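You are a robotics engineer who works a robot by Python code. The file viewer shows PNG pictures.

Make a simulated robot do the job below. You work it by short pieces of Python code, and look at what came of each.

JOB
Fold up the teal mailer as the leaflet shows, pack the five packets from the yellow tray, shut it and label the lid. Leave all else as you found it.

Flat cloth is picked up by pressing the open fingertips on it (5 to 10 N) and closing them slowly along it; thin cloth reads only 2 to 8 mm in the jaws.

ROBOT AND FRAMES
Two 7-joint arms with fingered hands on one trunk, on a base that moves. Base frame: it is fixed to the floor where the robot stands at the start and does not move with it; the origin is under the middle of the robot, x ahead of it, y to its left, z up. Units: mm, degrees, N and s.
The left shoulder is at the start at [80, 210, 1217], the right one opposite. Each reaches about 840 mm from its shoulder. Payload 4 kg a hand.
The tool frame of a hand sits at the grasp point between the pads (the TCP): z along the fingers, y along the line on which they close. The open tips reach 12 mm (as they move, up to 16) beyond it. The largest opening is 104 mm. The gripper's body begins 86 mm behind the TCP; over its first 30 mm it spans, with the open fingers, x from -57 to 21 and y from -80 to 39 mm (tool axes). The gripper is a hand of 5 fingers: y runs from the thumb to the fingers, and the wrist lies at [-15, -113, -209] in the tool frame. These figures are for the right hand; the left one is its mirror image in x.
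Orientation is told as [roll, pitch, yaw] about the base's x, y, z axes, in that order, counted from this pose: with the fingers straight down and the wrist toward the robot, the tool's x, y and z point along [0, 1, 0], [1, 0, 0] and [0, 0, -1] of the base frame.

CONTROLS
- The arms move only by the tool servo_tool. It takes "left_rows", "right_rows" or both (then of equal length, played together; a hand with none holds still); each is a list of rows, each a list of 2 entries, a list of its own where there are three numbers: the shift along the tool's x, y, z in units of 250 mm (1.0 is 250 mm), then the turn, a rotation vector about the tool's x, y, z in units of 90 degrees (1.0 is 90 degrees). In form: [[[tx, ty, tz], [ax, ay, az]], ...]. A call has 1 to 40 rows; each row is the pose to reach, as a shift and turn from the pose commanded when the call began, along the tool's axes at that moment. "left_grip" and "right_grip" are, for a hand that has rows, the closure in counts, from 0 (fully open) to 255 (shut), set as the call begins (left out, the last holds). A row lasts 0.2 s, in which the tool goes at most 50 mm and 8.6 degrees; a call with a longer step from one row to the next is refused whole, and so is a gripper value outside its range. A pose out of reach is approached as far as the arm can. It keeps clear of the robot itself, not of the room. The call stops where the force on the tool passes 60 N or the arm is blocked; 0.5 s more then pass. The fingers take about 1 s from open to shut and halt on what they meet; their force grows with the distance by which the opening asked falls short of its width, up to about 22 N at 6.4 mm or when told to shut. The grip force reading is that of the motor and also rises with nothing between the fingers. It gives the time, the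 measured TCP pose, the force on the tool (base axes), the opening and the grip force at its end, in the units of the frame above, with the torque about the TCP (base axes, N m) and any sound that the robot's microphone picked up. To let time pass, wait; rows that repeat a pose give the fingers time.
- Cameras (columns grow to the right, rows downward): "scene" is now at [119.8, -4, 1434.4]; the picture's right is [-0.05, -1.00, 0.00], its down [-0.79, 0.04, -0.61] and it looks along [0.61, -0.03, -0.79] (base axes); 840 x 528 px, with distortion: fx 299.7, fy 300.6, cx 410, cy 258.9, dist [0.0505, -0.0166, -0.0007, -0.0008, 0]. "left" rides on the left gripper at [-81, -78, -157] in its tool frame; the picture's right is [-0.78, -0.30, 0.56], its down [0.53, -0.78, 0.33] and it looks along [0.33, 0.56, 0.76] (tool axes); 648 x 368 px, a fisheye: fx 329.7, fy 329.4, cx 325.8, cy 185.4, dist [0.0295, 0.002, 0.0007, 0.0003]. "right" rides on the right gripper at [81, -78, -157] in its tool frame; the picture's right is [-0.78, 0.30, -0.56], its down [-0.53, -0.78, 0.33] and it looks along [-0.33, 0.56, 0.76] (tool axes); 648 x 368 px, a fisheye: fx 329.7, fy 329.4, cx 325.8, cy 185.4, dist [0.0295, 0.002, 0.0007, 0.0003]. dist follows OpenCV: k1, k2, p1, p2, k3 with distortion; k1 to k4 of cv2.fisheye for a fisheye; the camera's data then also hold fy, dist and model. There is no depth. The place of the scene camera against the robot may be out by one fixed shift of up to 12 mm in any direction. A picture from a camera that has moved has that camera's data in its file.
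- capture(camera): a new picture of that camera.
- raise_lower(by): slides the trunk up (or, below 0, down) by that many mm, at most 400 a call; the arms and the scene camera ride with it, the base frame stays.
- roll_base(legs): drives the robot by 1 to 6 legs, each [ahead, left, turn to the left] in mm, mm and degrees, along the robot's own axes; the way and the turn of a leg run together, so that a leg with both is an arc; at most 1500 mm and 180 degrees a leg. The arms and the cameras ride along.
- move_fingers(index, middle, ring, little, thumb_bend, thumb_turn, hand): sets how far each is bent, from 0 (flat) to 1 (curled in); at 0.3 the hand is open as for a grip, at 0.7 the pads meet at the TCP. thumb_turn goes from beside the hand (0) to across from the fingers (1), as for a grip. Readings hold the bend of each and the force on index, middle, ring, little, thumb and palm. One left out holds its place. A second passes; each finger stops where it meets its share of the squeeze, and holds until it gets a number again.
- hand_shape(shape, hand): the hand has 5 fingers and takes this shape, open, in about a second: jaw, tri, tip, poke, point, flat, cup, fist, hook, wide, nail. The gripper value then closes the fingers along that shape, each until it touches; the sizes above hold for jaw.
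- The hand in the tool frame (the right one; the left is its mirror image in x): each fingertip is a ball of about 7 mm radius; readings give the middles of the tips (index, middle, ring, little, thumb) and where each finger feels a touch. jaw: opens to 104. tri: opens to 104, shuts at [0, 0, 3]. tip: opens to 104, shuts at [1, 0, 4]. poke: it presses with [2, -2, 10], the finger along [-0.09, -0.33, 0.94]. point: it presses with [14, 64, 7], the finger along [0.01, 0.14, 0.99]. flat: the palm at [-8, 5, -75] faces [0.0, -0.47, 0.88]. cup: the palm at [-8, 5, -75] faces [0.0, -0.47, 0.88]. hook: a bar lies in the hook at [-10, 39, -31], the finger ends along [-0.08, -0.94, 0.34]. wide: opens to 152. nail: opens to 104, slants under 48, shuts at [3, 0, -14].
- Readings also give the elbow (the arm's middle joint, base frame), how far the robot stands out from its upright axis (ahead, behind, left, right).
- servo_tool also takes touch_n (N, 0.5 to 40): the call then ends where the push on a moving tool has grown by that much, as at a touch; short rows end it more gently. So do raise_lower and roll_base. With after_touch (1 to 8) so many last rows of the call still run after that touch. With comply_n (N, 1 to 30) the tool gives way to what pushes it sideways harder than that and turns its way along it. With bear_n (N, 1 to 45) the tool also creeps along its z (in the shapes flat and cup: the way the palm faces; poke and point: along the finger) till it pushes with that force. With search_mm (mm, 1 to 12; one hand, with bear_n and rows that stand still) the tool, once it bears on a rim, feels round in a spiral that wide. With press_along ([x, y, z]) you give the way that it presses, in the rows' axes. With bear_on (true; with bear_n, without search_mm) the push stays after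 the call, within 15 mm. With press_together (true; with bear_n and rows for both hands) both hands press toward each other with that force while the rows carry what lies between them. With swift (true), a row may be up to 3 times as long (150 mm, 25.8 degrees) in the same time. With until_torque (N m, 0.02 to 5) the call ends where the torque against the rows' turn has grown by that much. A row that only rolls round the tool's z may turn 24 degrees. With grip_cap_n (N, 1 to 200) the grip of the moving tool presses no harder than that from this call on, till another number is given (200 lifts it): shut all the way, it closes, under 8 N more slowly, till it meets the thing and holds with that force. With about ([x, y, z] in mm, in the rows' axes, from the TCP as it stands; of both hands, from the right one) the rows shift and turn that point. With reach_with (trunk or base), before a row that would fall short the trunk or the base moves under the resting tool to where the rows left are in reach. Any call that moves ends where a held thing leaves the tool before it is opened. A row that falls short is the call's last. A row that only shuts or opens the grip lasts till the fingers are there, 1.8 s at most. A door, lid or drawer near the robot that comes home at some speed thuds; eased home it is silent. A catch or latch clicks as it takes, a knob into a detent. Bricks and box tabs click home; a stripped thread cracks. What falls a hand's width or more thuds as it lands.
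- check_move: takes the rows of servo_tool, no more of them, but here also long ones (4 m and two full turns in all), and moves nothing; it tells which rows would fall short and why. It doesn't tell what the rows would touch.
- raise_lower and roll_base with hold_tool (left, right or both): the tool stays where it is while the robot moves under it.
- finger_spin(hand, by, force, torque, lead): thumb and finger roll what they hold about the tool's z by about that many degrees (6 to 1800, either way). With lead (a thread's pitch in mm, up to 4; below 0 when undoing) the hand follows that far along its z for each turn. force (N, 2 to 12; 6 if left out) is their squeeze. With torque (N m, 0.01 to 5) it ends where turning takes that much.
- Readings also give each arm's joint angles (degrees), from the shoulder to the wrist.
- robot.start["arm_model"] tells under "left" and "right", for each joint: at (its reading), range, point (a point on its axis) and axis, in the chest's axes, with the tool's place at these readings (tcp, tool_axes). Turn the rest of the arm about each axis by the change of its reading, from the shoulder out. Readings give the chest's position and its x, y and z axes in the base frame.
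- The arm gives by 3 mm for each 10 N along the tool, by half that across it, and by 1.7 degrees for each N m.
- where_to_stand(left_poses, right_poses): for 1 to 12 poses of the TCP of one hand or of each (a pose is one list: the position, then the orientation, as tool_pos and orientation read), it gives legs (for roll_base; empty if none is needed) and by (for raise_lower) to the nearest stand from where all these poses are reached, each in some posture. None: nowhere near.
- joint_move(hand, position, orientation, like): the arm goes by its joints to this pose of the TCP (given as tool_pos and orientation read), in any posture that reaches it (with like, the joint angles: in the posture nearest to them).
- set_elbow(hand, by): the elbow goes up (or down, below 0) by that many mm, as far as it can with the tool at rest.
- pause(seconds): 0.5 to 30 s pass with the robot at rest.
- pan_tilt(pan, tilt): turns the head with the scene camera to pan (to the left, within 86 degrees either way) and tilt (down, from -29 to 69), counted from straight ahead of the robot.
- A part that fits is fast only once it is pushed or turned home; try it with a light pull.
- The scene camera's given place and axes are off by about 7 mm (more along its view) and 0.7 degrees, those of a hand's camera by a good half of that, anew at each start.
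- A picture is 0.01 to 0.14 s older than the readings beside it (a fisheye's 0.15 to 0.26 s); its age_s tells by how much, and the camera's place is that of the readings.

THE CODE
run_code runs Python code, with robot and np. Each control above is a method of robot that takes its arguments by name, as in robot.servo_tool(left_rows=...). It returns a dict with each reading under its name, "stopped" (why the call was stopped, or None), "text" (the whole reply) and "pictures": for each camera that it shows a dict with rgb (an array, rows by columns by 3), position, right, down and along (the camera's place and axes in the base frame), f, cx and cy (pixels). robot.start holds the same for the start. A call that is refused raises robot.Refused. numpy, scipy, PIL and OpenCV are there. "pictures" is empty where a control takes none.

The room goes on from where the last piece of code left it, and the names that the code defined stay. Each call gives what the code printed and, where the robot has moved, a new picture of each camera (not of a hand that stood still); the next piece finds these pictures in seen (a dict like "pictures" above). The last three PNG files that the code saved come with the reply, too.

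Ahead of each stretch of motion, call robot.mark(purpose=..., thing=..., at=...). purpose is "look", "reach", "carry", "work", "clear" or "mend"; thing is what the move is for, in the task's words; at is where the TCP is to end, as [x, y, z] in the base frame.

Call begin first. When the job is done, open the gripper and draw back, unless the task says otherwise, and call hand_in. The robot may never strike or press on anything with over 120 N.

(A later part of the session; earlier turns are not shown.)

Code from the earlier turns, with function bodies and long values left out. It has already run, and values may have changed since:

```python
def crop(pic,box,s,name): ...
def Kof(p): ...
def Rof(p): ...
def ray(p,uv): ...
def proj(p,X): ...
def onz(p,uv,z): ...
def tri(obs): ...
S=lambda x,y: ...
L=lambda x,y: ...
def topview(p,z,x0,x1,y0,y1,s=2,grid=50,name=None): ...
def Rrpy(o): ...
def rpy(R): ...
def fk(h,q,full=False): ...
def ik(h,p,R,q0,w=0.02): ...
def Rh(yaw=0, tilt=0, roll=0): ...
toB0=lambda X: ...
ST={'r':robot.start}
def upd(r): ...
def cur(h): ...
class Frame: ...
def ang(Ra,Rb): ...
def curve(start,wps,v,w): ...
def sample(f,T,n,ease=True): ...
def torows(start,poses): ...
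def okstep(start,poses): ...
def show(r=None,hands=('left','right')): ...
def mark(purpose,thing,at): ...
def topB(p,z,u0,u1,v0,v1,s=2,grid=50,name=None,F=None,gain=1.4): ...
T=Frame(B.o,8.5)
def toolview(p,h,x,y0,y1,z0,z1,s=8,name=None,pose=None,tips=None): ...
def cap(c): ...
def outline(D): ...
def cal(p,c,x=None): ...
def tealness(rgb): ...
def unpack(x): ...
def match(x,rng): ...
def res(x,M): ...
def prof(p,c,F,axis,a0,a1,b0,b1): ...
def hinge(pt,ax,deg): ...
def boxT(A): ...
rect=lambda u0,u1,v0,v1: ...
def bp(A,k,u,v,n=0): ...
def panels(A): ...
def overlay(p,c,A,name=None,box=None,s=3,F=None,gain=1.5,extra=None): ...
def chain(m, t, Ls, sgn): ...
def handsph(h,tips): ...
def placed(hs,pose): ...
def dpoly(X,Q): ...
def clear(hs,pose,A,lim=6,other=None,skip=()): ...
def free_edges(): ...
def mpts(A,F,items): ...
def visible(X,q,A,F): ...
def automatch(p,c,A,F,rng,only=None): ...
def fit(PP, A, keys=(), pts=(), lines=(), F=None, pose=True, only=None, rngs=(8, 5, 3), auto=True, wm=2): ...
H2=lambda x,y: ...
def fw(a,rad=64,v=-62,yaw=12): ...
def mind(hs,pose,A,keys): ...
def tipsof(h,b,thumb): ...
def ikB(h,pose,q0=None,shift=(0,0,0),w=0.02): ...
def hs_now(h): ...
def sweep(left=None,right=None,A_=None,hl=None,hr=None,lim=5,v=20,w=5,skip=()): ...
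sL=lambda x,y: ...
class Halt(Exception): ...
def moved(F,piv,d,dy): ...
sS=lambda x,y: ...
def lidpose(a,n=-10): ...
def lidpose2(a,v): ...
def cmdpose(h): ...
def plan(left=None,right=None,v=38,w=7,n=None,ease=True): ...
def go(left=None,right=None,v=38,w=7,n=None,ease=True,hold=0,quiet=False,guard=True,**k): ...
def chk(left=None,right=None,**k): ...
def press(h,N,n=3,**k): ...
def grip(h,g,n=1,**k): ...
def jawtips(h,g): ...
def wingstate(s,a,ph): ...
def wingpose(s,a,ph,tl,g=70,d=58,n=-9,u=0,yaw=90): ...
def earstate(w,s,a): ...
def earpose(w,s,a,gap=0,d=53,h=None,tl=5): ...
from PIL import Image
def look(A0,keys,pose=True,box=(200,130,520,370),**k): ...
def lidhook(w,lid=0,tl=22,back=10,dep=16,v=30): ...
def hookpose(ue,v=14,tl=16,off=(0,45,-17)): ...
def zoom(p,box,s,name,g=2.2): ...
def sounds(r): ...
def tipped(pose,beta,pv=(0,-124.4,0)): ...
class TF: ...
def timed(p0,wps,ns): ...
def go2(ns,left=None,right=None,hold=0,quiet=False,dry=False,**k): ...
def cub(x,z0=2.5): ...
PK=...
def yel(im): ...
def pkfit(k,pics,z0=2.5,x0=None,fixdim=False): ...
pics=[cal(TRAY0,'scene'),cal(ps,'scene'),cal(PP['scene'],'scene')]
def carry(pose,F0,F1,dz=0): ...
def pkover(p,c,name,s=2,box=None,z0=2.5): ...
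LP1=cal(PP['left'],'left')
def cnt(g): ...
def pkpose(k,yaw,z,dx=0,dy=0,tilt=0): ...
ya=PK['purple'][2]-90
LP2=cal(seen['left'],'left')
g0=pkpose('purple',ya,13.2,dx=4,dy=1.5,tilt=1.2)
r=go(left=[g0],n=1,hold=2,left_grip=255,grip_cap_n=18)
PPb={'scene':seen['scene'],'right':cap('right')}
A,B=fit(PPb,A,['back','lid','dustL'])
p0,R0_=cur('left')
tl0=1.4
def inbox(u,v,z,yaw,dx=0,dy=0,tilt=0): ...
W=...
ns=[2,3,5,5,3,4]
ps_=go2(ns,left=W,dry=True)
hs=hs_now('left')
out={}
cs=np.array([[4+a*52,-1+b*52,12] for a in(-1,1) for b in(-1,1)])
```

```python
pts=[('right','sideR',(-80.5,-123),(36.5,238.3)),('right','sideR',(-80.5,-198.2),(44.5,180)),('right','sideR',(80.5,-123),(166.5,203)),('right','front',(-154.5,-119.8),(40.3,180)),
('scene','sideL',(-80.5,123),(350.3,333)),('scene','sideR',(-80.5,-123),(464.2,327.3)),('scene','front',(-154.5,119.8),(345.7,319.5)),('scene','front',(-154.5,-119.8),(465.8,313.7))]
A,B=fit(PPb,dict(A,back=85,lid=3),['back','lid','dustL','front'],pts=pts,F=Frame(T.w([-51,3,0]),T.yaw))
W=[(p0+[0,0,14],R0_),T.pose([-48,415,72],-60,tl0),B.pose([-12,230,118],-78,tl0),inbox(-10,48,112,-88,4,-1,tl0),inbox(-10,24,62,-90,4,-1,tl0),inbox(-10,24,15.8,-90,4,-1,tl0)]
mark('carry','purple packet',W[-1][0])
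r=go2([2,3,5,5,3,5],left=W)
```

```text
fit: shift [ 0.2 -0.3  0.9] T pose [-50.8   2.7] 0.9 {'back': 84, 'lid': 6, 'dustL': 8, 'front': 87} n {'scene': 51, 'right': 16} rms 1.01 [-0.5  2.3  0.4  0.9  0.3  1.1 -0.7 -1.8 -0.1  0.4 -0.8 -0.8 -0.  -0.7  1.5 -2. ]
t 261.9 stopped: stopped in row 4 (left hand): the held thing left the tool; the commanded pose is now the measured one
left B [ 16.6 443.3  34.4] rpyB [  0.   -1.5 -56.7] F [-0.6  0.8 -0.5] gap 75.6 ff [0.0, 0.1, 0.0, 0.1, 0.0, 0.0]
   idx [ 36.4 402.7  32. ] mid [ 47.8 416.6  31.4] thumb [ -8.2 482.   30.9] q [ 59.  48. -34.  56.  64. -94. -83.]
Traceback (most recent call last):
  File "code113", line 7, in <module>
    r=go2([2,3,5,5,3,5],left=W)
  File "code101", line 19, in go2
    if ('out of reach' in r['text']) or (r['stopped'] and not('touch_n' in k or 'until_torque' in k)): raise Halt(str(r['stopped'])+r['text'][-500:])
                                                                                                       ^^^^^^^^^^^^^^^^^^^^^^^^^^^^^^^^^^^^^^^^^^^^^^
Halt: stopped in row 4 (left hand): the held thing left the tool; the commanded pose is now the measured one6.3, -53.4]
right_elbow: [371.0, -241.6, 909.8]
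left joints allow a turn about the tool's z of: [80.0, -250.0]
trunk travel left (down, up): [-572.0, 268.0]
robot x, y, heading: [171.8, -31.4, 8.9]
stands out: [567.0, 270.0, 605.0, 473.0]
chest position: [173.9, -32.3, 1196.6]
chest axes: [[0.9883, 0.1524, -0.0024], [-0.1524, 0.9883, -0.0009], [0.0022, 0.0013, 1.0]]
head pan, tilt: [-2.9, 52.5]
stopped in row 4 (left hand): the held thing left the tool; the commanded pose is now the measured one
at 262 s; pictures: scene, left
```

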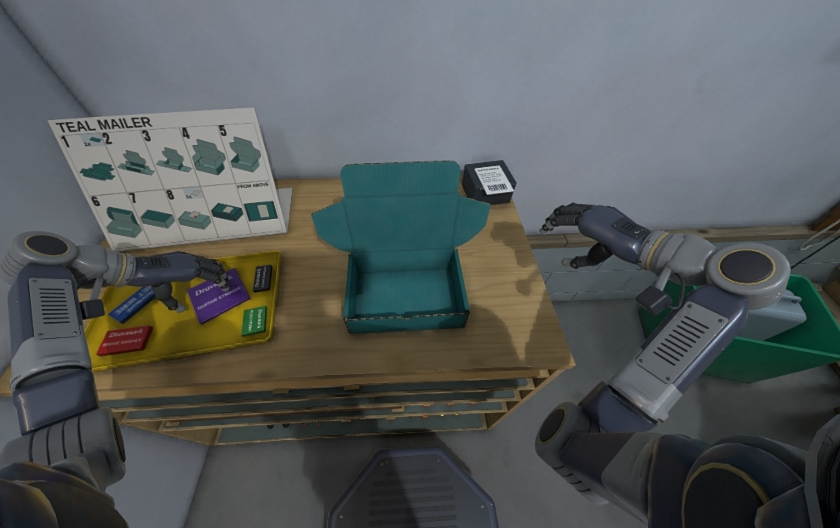

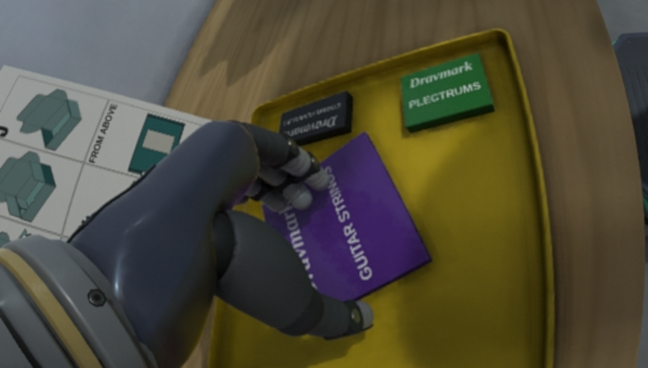

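```python
LP3=cal(seen['left'],'left'); S3=cal(seen['scene'],'scene')
x=PK['purple'].copy(); x[0]+=12; x[1]-=24
PK['purple']=pkfit('purple',[LP3,S3],x0=x,fixdim=True); PK['purple']=pkfit('purple',[LP3,S3],fixdim=True)
pkfit('black',[LP3,S3],fixdim=True)
pkover(seen['left'],'left','l.png',s=4,box=(200,20,540,340))
topB(S3,11.5,-210,120,270,780,s=2.6,name='t.png',F=T,gain=1.5)
zoom({'rgb':LP2['rgb']},(330,200,470,368),7,'z.png')
```

```text
purple [-23.3 431.8  33.8 103.6 104.3   9. ] 39 rms 0.43
purple [-23.2 431.9  33.9 103.6 104.3   9. ] 38 rms 0.41
black [ 16.2 343.3   8.6  68.7  33.6  11.8] 51 rms 0.14
at 262 s; pictures: l.png, t.png, z.png
```

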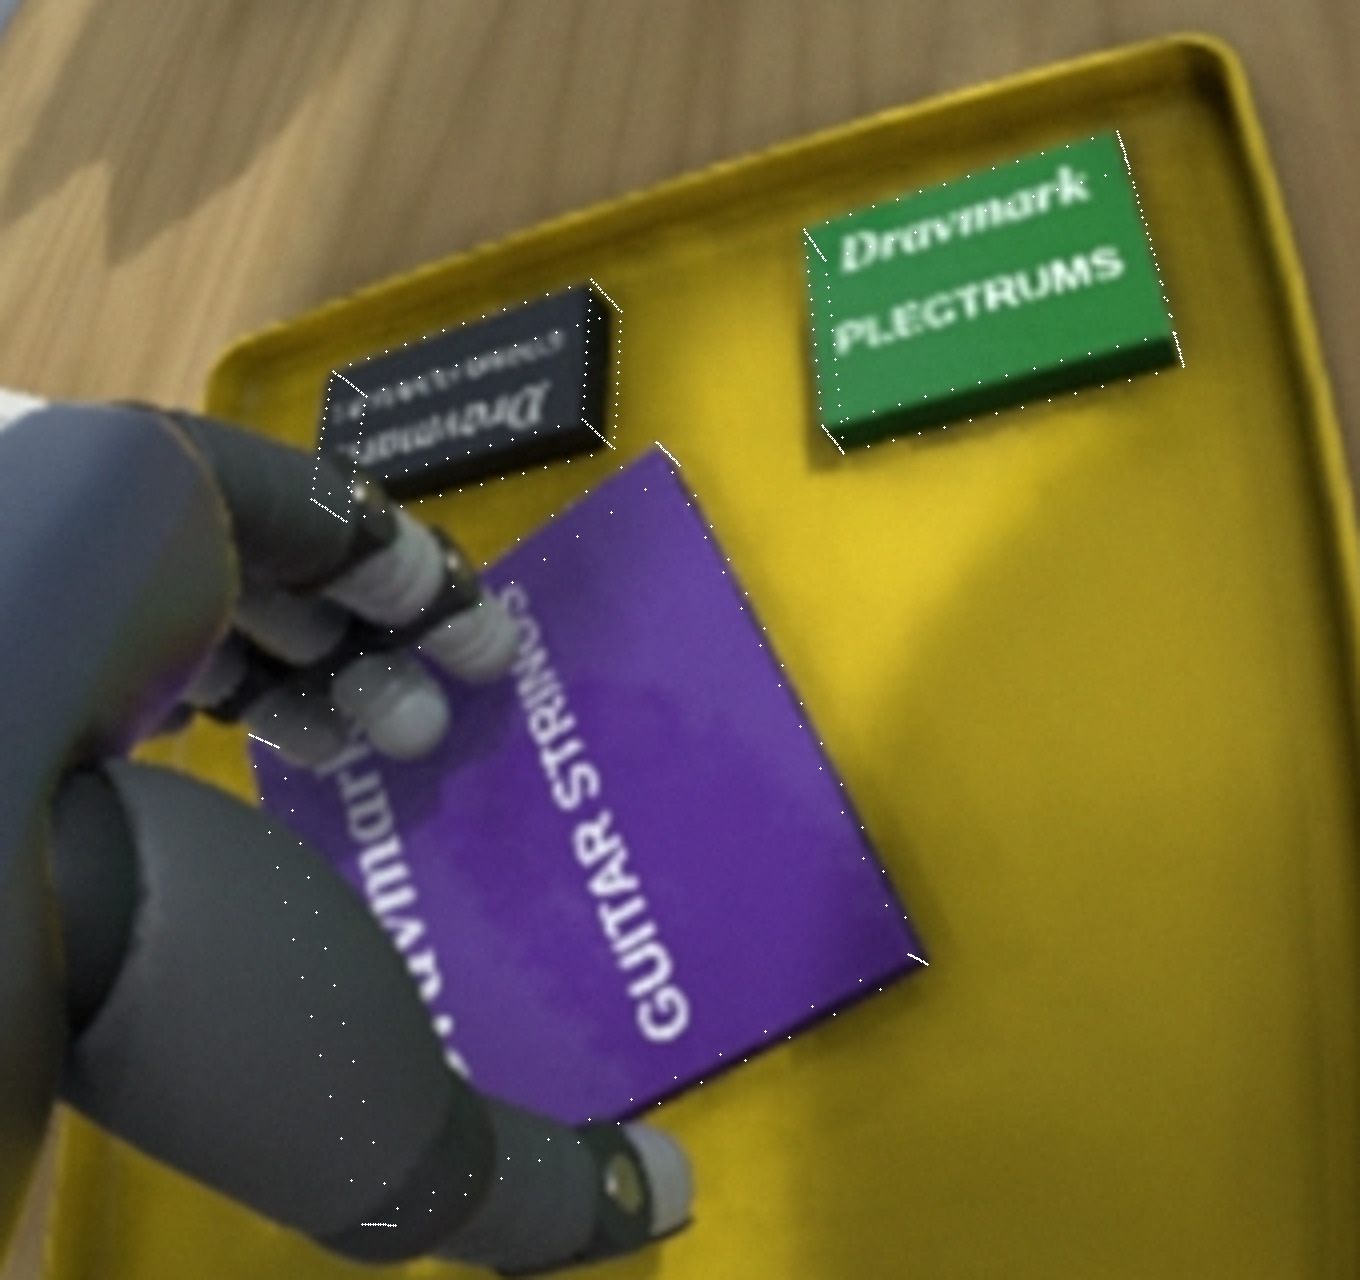

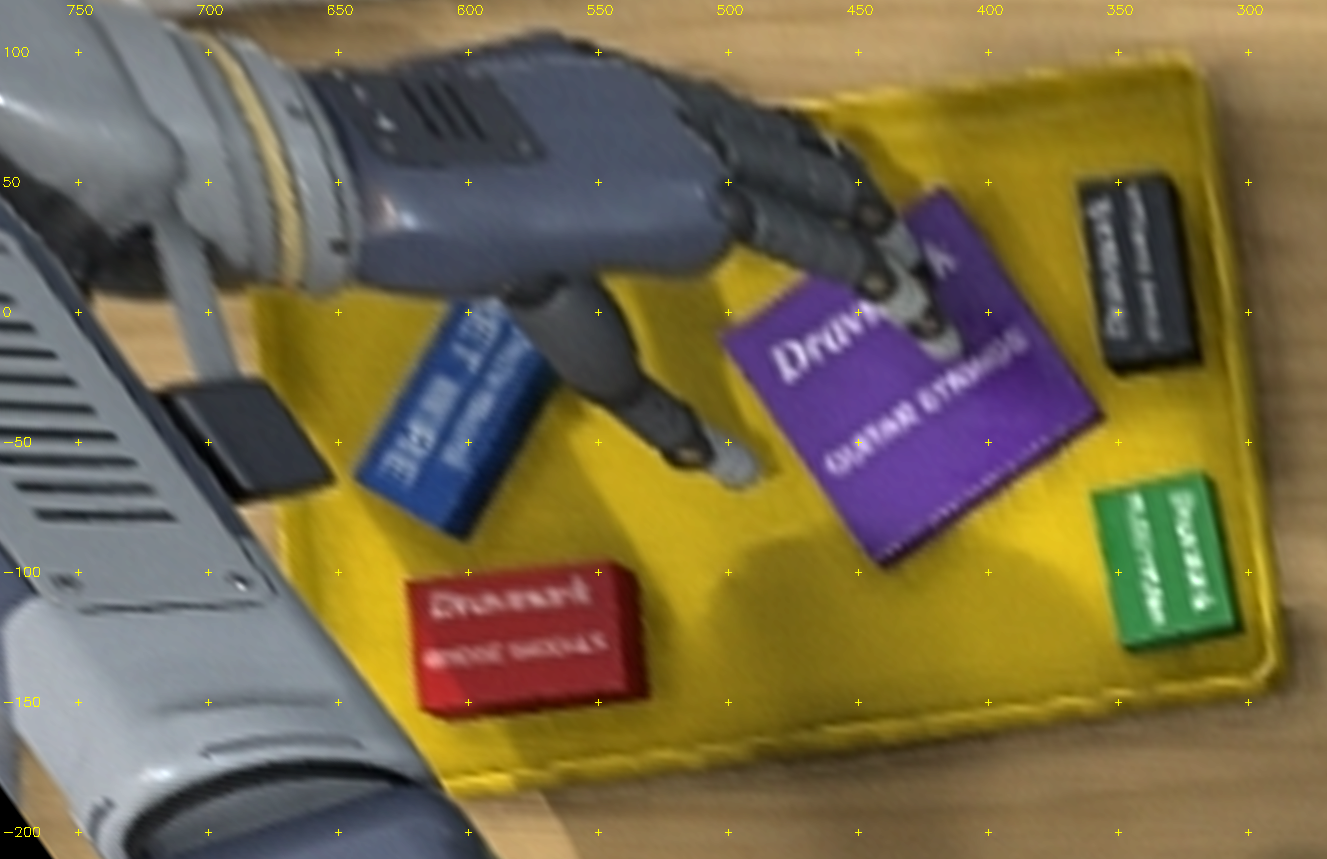

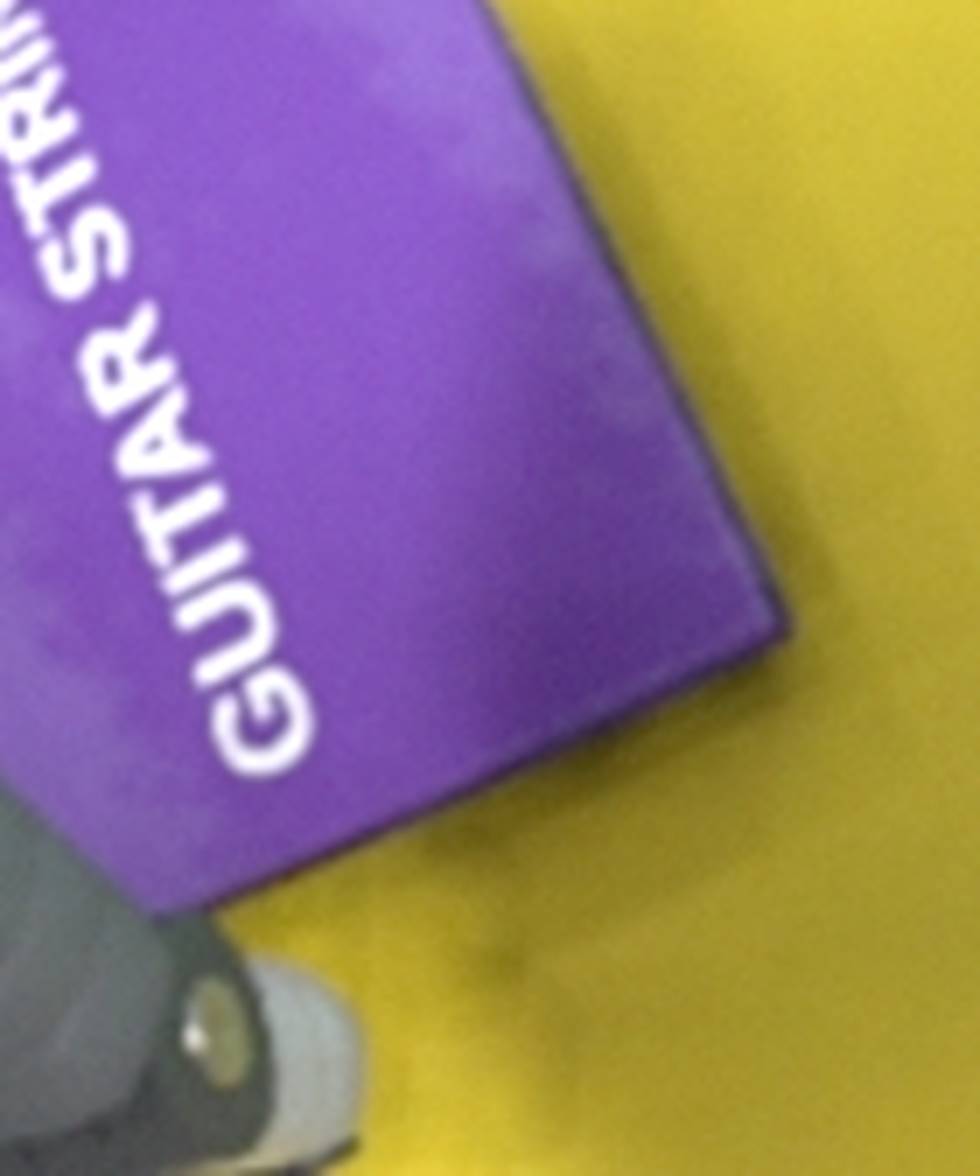

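```python
ya=PK['purple'][2]-90
g0=pkpose('purple',ya,13,dx=4,dy=0,tilt=-0.3)
mark('mend','purple packet',g0[0])
go2([3,3],left=[pkpose('purple',ya,32,4,0,0),g0],left_grip=cnt(112),grip_cap_n=200)
def tipsT(h='left'): p,R=cur(h); print('  TCP',T.l(p).round(1),'tips z',[round(float(T.l(p+R@np.array(t))[2]),1) for t in ST['r'][h+'_fingertips']],'touch z',[None if t is None else round(float(T.l(p+R@np.array(t))[2]),1) for t in ST['r'][h+'_touch']] if h+'_touch' in ST['r'] else None,'grip',ST['r'][h+'_grasp_force'])
tipsT()
r=press('left',5,n=2); tipsT()
r=press('left',5,n=3,left_grip=255,grip_cap_n=12); tipsT()
```

```text
t 263.9 stopped: None
left B [ 30.9 426.2  12.9] rpyB [  0.2   0.2 -56.7] F [-0.2  0.1 -0.6] gap 111.9 ff [0.0, 0.0, 0.1, 0.0, 0.0, 0.0]
   idx [ 59.9 370.8  12.7] mid [ 74.4 378.9  10.1] thumb [ -4.1 480.   14.2] q [ 56.  47. -35.  54.  62. -90. -83.]
  TCP [-27.  429.3  12.9] tips z [12.7, 10.1, 15.3, 33.9, 14.2] touch z None grip 0.1
t 264.8 stopped: None
left B [ 31.6 426.8  12.3] rpyB [  0.5  -0.1 -56.7] F [-0.2 -0.2  4.5] gap 111.9 ff [0.1, 4.9, 0.0, 0.0, 0.0, 0.0]
   idx [ 60.6 371.4  12.4] mid [ 75.4 379.8  11.9] thumb [ -3.4 480.6  13.3] q [ 56.  47. -35.  54.  62. -90. -83.]
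  >> left_touch: [-, [7.8, 67.4, 8.2], -, -, -]
  TCP [-26.3 429.9  12.3] tips z [12.4, 11.9, 15.1, 33.9, 13.3] touch z [None, 4.3, None, None, None] grip 0.0
t 266.3 stopped: None
left B [ 31.  426.6  14.6] rpyB [  0.5  -0.1 -56.7] F [-0.2 -0.7  7.1] gap 104.6 ff [7.0, 2.2, 0.3, 0.0, 7.7, 0.0]
   idx [ 56.2 376.7  11.7] mid [ 74.4 381.4  11.5] thumb [ -1.5 475.5  13. ] q [ 56.  47. -35.  54.  62. -90. -83.]
  >> left_touch: [[-5.7, 50.7, 2.0], [8.4, 63.7, 10.0], -, -, [-0.2, -53.5, 2.2]]
  TCP [-26.9 429.7  14.6] tips z [11.7, 11.5, 15.1, 31.7, 13.0] touch z [12.6, 4.8, None, None, 12.3] grip 11.9
at 266 s; pictures: scene, left
```

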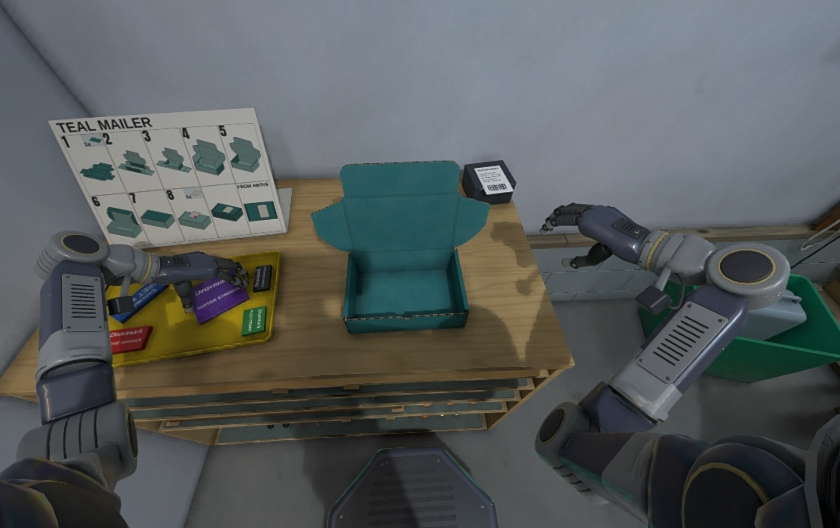

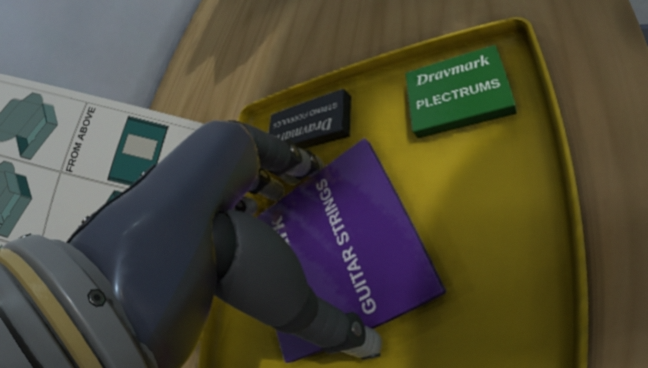

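```python
# tool-x rotation: positive lowers the finger side (checked earlier), so go negative
rows=[[[0,0,0],[-a/90,0,0]] for a in (0.7,1.3,1.3)]
r=upd(robot.servo_tool(left_rows=rows,bear_n=8,about=[0,58,4])); show(r,['left']); tipsT()
```

```text
t 267.0 stopped: None
left B [ 31.1 426.8  14.8] rpyB [  0.3  -0.9 -56.7] F [ 0.1 -0.   7.8] gap 99.9 ff [8.2, 1.5, 1.3, 0.0, 11.6, 0.1]
   idx [ 56.8 376.3  11.8] mid [ 71.4 385.4  11.2] thumb [ -1.3 475.7  12.4] q [ 56.  47. -34.  54.  62. -90. -84.]
  >> left_touch: [[-6.0, 50.8, 2.8], [7.8, 56.9, 9.4], [27.0, 50.0, 2.1], -, [-0.3, -54.8, 2.2]]
  TCP [-26.8 429.9  14.8] tips z [11.8, 11.2, 15.0, 33.1, 12.4] touch z [12.8, 6.3, 13.6, None, 11.7] grip 12.4
at 267 s; pictures: scene, left
```

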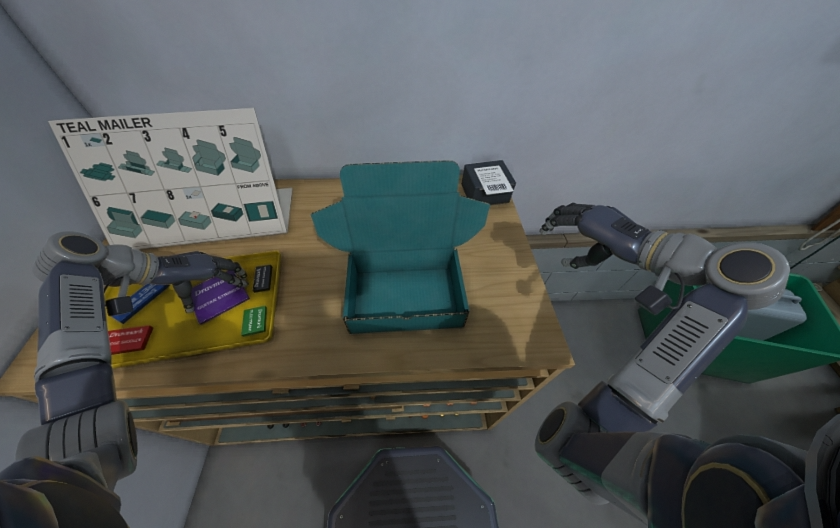

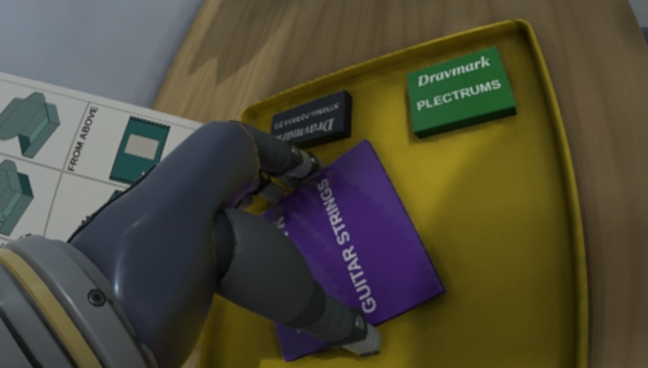

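```python
p0,R0_=cur('left')
mark('carry','purple packet',inbox(-10,24,16,-90,4,-1)[0])
r=go2([4],left=[(p0+[0,0,24],R0_)]); tipsT(); print(r['left_fingertips'])
```

```text
t 268.1 stopped: None
left B [ 29.9 427.7  36.6] rpyB [ -0.   -0.5 -56.7] F [-0.1 -0.1 -0.3] gap 99.7 ff [8.0, 0.6, 1.0, 0.1, 10.0, 0.1]
   idx [ 55.6 377.3  33.2] mid [ 70.2 386.3  32.6] thumb [ -2.5 476.6  34.6] q [ 56.  48. -34.  57.  62. -93. -80.]
  >> left_touch: [[-6.3, 50.8, 4.0], [11.2, 51.5, 4.9], [26.4, 50.3, 3.6], -, [0.4, -54.7, 2.9]]
  TCP [-28.  430.8  36.6] tips z [33.2, 32.6, 36.3, 54.3, 34.6] touch z [33.0, 32.1, 33.4, None, 33.2] grip 11.8
[[-6.2, 56.2, 3.9], [11.0, 56.7, 4.5], [28.2, 54.6, 0.8], [42.4, 53.0, -17.2], [-0.3, -58.7, 1.5]]
at 268 s; pictures: scene, left
```

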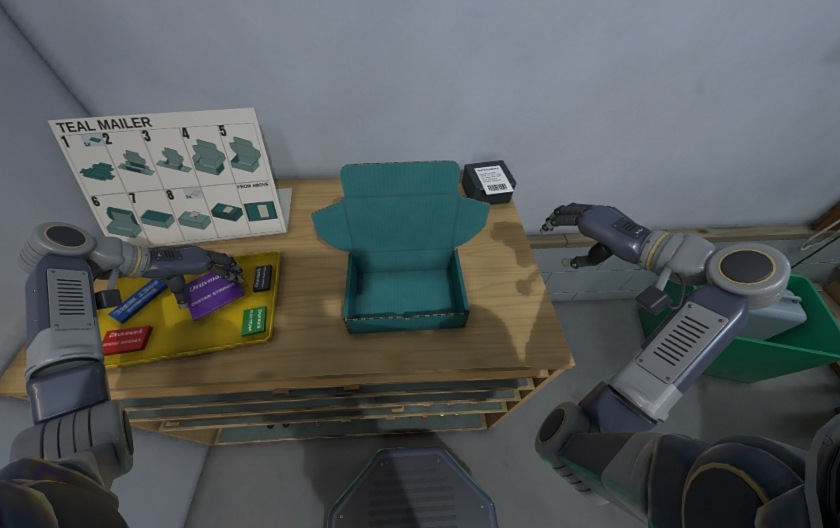

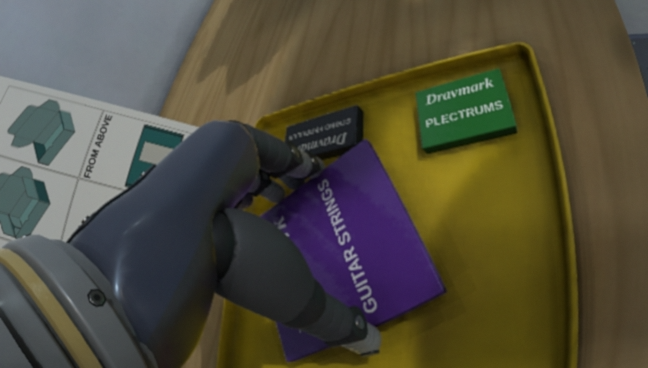

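```python
tl0=0.5
W=[T.pose([-40,375,52],-63,tl0),B.pose([-14,235,92],-77,tl0),B.pose([-14,150,104],-84,tl0),inbox(-10,46,102,-89,4,-1,tl0),inbox(-10,24,60,-90,4,-1,tl0),inbox(-10,24,15.0,-90,4,-1,tl0)]
ns=[3,4,2,3,2,4]
ps_=go2(ns,left=W,dry=True)
print([(int(B.l(p+cs@R.T)[:,1].min()),int(B.l(p+cs@R.T)[:,1].max()),int(B.l(p+cs@R.T)[:,2].min())) for p,R in ps_['left']])
out={}
for i,p in enumerate(ps_['left']):
    for k,d in clear(hs_now('left'),p,A,lim=8).items():
        if k not in out or d<out[k][0]: out[k]=(d,i)
print(out)
assert all(k.startswith(('base','table')) for k in out)
r=go2(ns,left=W); tipsT()
```

```text
[(349, 493, 26), (329, 470, 32), (305, 444, 39), (278, 415, 48), (246, 379, 59), (210, 339, 70), (174, 299, 79), (134, 253, 87), (94, 208, 91), (54, 165, 91), (17, 125, 90), (-7, 98, 89), (-21, 83, 71), (-28, 75, 47), (-28, 75, 31), (-28, 75, 17), (-28, 75, 6), (-28, 75, 2)]
{'base:index3': (2, 17), 'base:middle3': (2, 17), 'base:thumb3': (3, 17), 'base:ring3': (5, 17), 'table:index3': (5, 17), 'table:middle3': (4, 17), 'table:ring3': (8, 17), 'table:thumb3': (6, 17)}
t 271.4 stopped: stopped in row 15 (left hand): the held thing left the tool; the commanded pose is now the measured one
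left B [-14.4  29.   82.4] rpyB [  0.   -0.3 -89.8] F [ 0.  -0.4 -0.4] gap 84.7 ff [0.0, 0.0, 0.0, 0.0, 0.0, 0.1]
   idx [-19.5 -21.6  78.9] mid [ -3.7 -20.6  78.7] thumb [-14.6  79.   79.4] q [ 20.  41. -46.  85.  62. -90. -52.]
Traceback (most recent call last):
  File "code118", line 13, in <module>
    r=go2(ns,left=W); tipsT()
  File "code101", line 19, in go2
    if ('out of reach' in r['text']) or (r['stopped'] and not('touch_n' in k or 'until_torque' in k)): raise Halt(str(r['stopped'])+r['text'][-500:])
                                                                                                       ^^^^^^^^^^^^^^^^^^^^^^^^^^^^^^^^^^^^^^^^^^^^^^
Halt: stopped in row 15 (left hand): the held thing left the tool; the commanded pose is now the measured one.4, -53.4]
right_elbow: [368.1, -245.5, 909.7]
left joints allow a turn about the tool's z of: [130.0, -130.0]
trunk travel left (down, up): [-571.0, 269.0]
robot x, y, heading: [171.8, -31.4, 8.9]
stands out: [535.0, 270.0, 357.0, 474.0]
chest position: [174.2, -33.5, 1196.7]
chest axes: [[0.9883, 0.1524, -0.0022], [-0.1524, 0.9883, 0.0001], [0.0022, 0.0002, 1.0]]
head pan, tilt: [-2.9, 52.5]
stopped in row 15 (left hand): the held thing left the tool; the commanded pose is now the measured one
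at 272 s; pictures: scene, left
```

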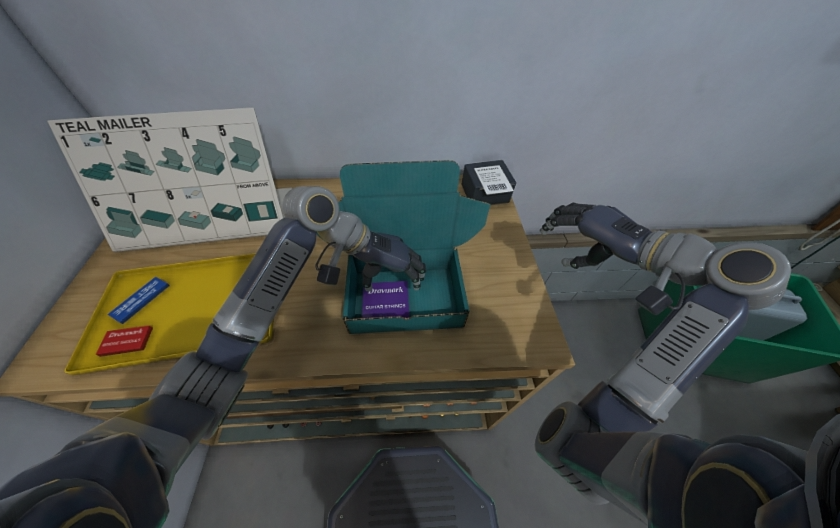

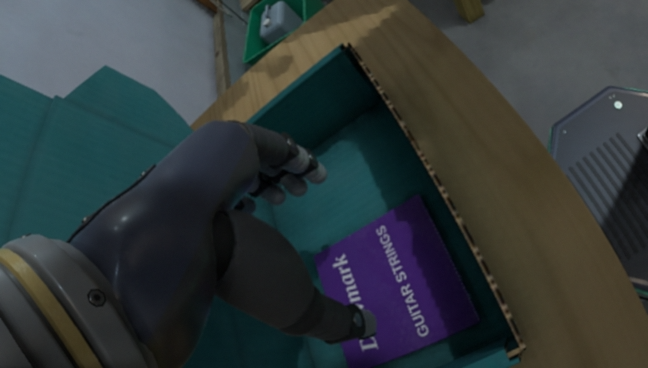

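```python
print(ST['r'].get('heard'))
PPb={'scene':seen['scene'],'left':seen['left'],'right':cap('right')}
A1,B1=fit(PPb,A,['dustL'],pts=[('left','front',(-154.5,119.8),(521,348)),('left','front',(-154.5,-119.8),(347,46))])
ql=cal(seen['left'],'left')
for px in ((418,195),(478,318),(316,256)): print(B1.l(onz(ql,px,B.w([0,0,11.7])[2])).round(1))
topB(cal(seen['scene'],'scene'),11.7,-110,110,-150,150,s=4,name='t.png',F=B1,gain=1.8)
overlay(seen['left'],'left',A1,'l.png',F=B1,s=2)
```

```text
None
fit: shift [-1.6  0.7 -0.6] T pose [-52.4   3.3] 0.3 {'dustL': 8} n {'scene': 41, 'left': 22, 'right': 6} rms 1.25 [-2.5 -2.3  0.2 -3.8]
[[-62.7  -3.4  11.7]]
[[-62.7  97.   11.7]]
[[37.9 -2.7 11.7]]
at 274 s; pictures: t.png, l.png
```

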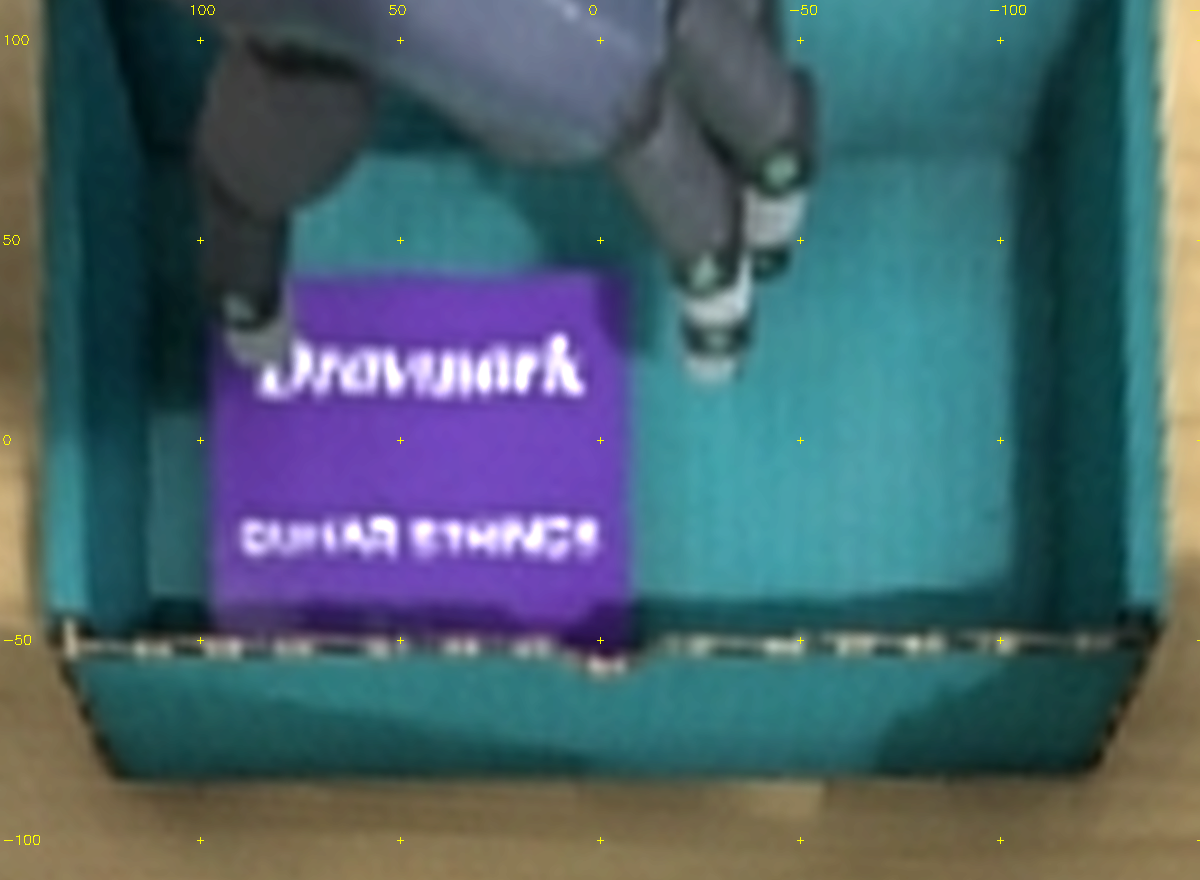

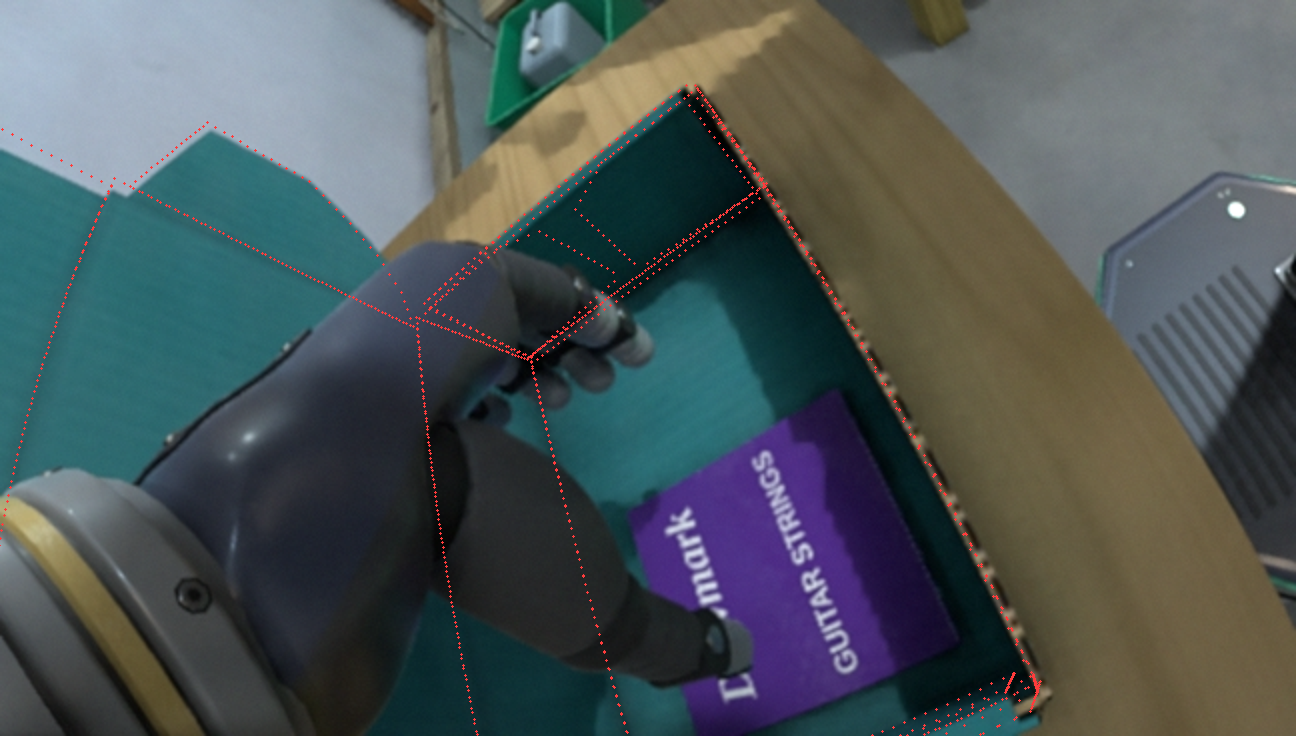

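```python
B=Frame((B.o+B1.o)/2,(B.yaw+B1.yaw)/2)
im=[topB(LP2,z,-175,-45,275,385,s=5,grid=25,F=T,gain=2.2) for z in (3,20)]
Image.fromarray(np.hstack(im)).save('t.png')
im=[topB(q,20,-175,-45,275,385,s=5,grid=25,F=T,gain=1.8) for q in (LP1,S3)]
Image.fromarray(np.hstack(im)).save('t2.png')
print(cub(PK['green'])[:4].round(1))
```

```text
[[ -70.2  360.5    2.5]
 [ -62.   317.5    2.5]
 [-121.1  306.3    2.5]
 [-129.3  349.3    2.5]]
at 274 s; pictures: t.png, t2.png
```

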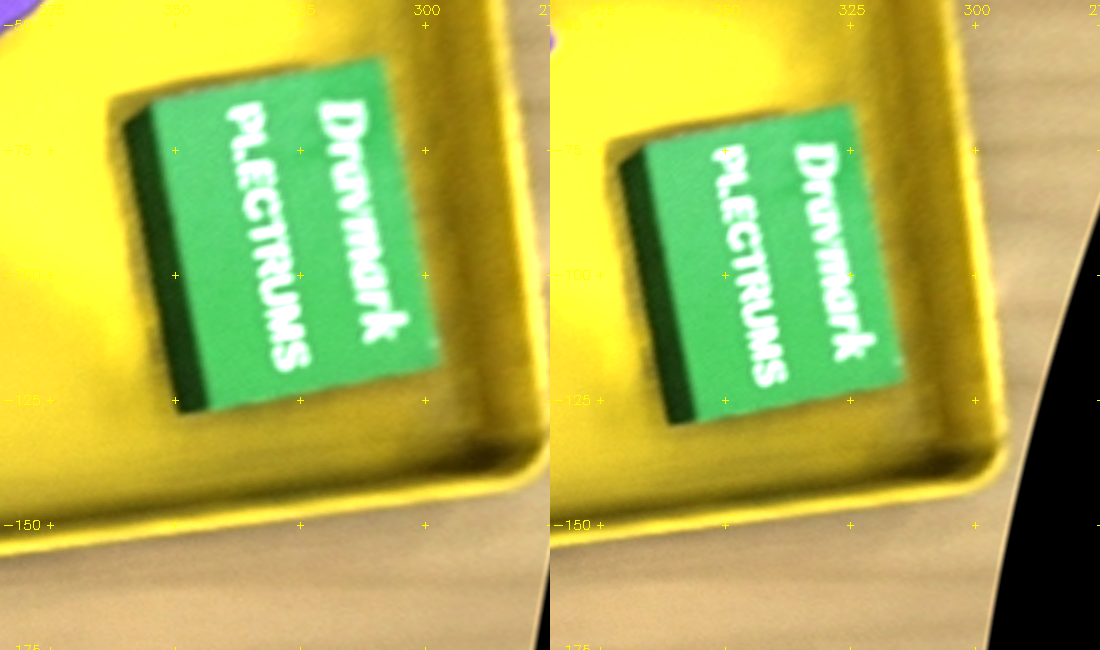

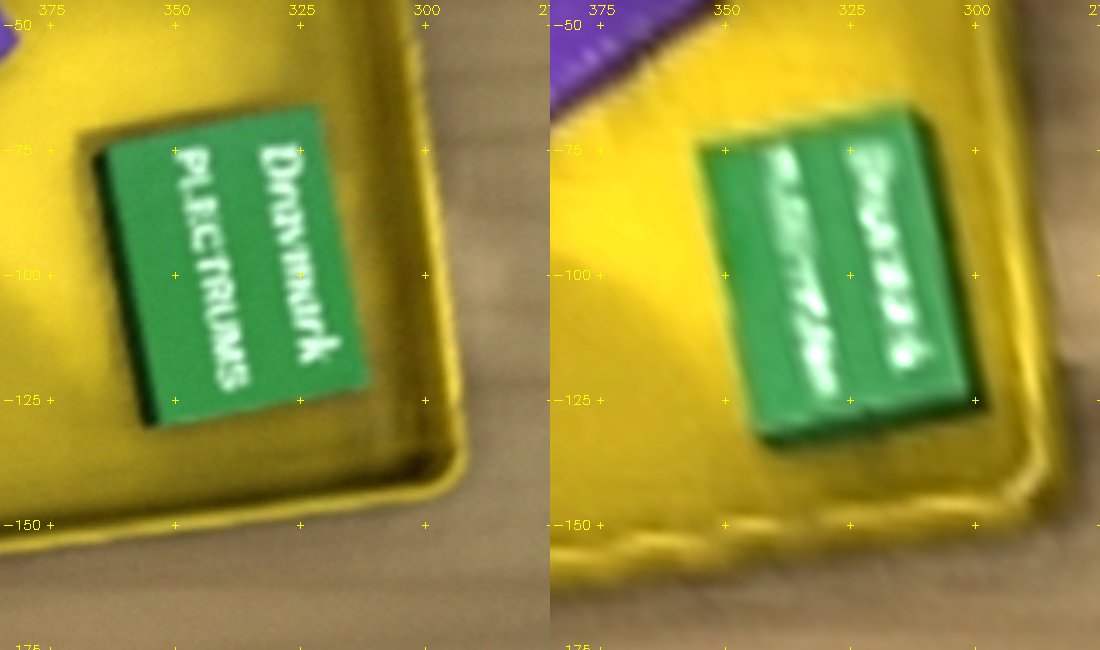

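```python
def scan(ps,h='left',hs=None,lim=8,A_=None):
    hs=hs or hs_now(h); out={}; o='right' if h=='left' else 'left'
    for i,p in enumerate(ps[h]):
        for k,d in clear(hs,p,A_ or A,lim=lim,other=(hs_now(o),ps[o][i] if o in ps else cur(o))).items():
            k='other' if k.startswith('other') else k
            if k not in out or d<out[k][0]: out[k]=(d,i)
    return out
ya=PK['green'][2]
pre=pkpose('green',ya,42,dx=-2,dy=-3.5)
p0,R0_=cur('left')
W=[B.pose([-16,50,112],-80,0),B.pose([-28,190,118],-38,0),T.pose([-88,322,70],2,0),pre]
ps_=go2([2,6,6,3],left=W,dry=True); print(scan(ps_,hs=handsph('left',jawtips('left',72))))
mark('reach','green packet',pkpose('green',ya,15)[0])
go2([2,6,6,3],left=W,left_grip=cnt(72),grip_cap_n=200)
L4=cal(seen['left'],'left'); x=pkfit('green',[L4],z0=3.5,fixdim=True)
pkover(seen['left'],'left','l.png',s=2,z0=3.5)
tipsT(); print([np.round(T.l(cur('left')[0]+cur('left')[1]@np.array(t)),1) for t in ST['r']['left_fingertips']])
topB(L4,15.5,-175,-45,275,385,s=5,grid=25,F=T,gain=1.8,name='t.png')
```

```text
{'other': (237, 0)}
t 278.6 stopped: None
left B [-38.1 334.4  43.7] rpyB [-0.4  0.  10.3] F [-0.6 -0.  -0.1] gap 73.9 ff [0.0, 0.0, 0.0, 0.0, 0.1, 0.0]
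   idx [  4.8 336.2  40.1] mid [  2.1 352.9  40.1] thumb [-81.9 326.3  40.2] q [ 55.   7. -32. 112.  11. -81.  -9.]
green [-95.7 333.4  10.7  60.1  43.8  10.1] 0 rms 0.00
  TCP [-93.5 336.9  43.7] tips z [40.1, 40.1, 42.6, 56.3, 40.2] touch z None grip 0.0
[array([-50.6, 339.3,  40.1]), array([-53.4, 355.9,  40.1]), array([-56. , 372.1,  42.6]), array([-58.8, 387.8,  56.3]), array([-137.1,  328.4,   40.2])]
at 279 s; pictures: scene, left, l.png, t.png
```

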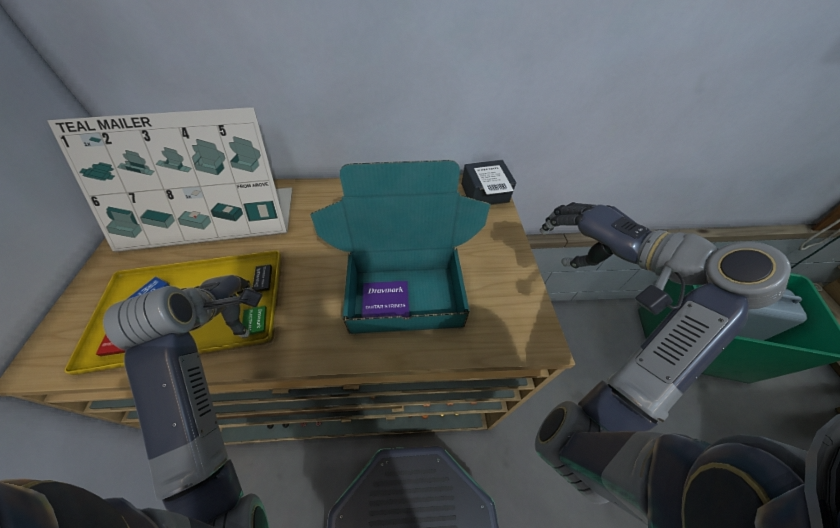

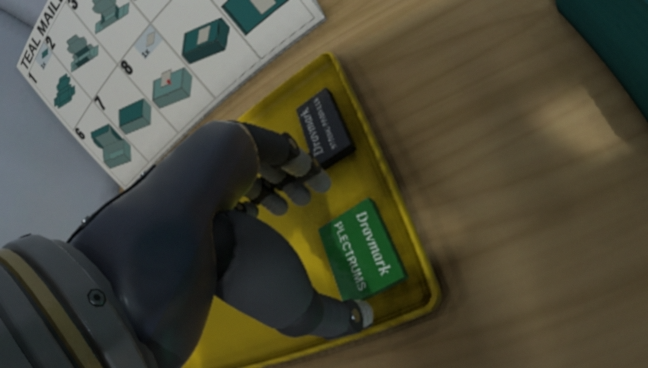

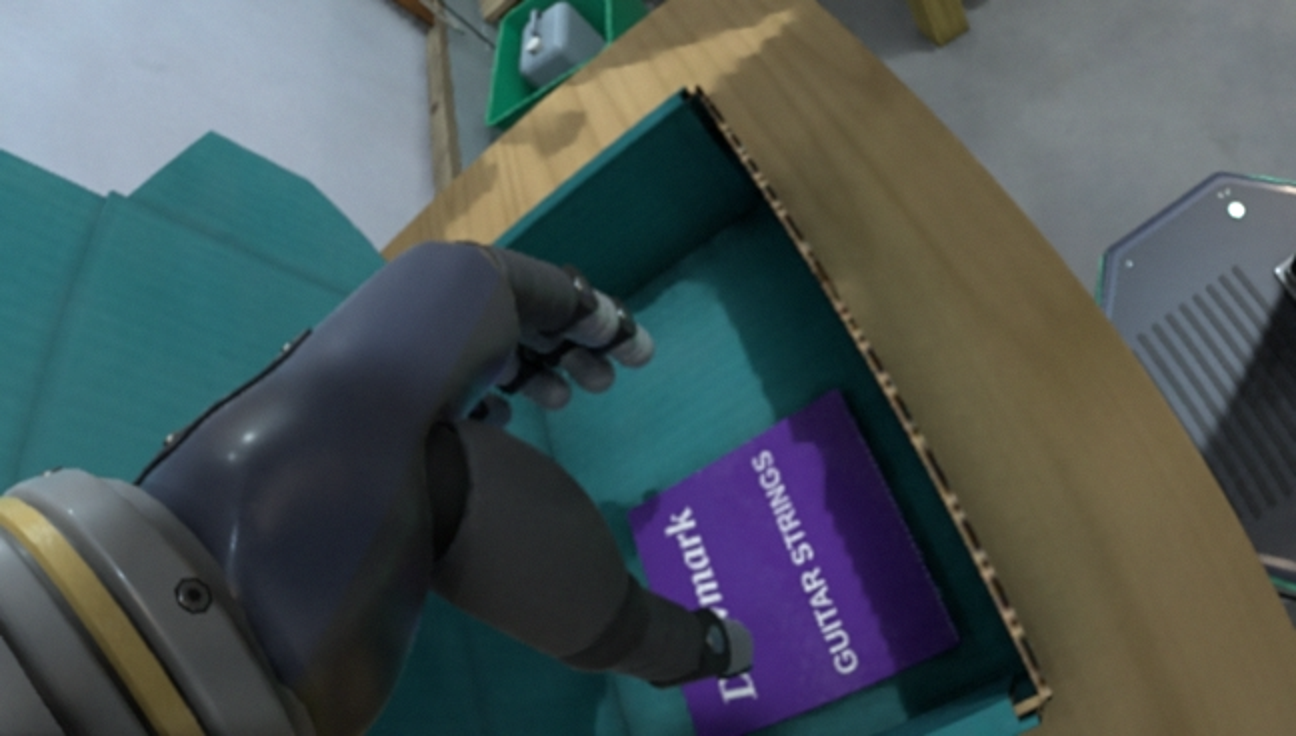

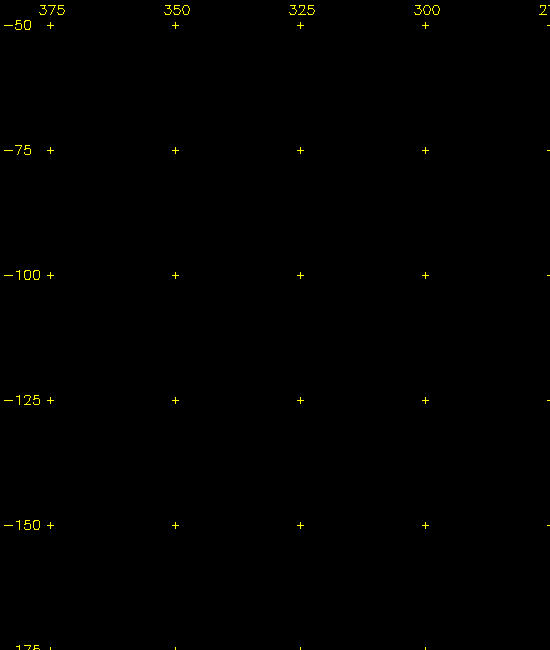

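```python
L4=cal(seen['left'],'left'); x=pkfit('green',[L4],z0=3.5,fixdim=True); xb=pkfit('black',[L4],z0=3.5,fixdim=True)
topB(L4,15.5,-175,-45,275,385,s=6,grid=25,F=T,gain=2.2,name='t.png')
tp=np.array([cur('left')[0]+cur('left')[1]@np.array(t) for t in ST['r']['left_fingertips']])
overlay(seen['left'],'left',None,'l.png',box=(230,70,470,368),s=4,gain=2.2,extra=tp)
```

```text
green [-96.4 332.7  11.   60.   43.8  10. ] 25 rms 0.31
black [ 13.7 342.3   8.   68.6  33.6  11.8] 19 rms 0.07
at 279 s; pictures: t.png, l.png
```

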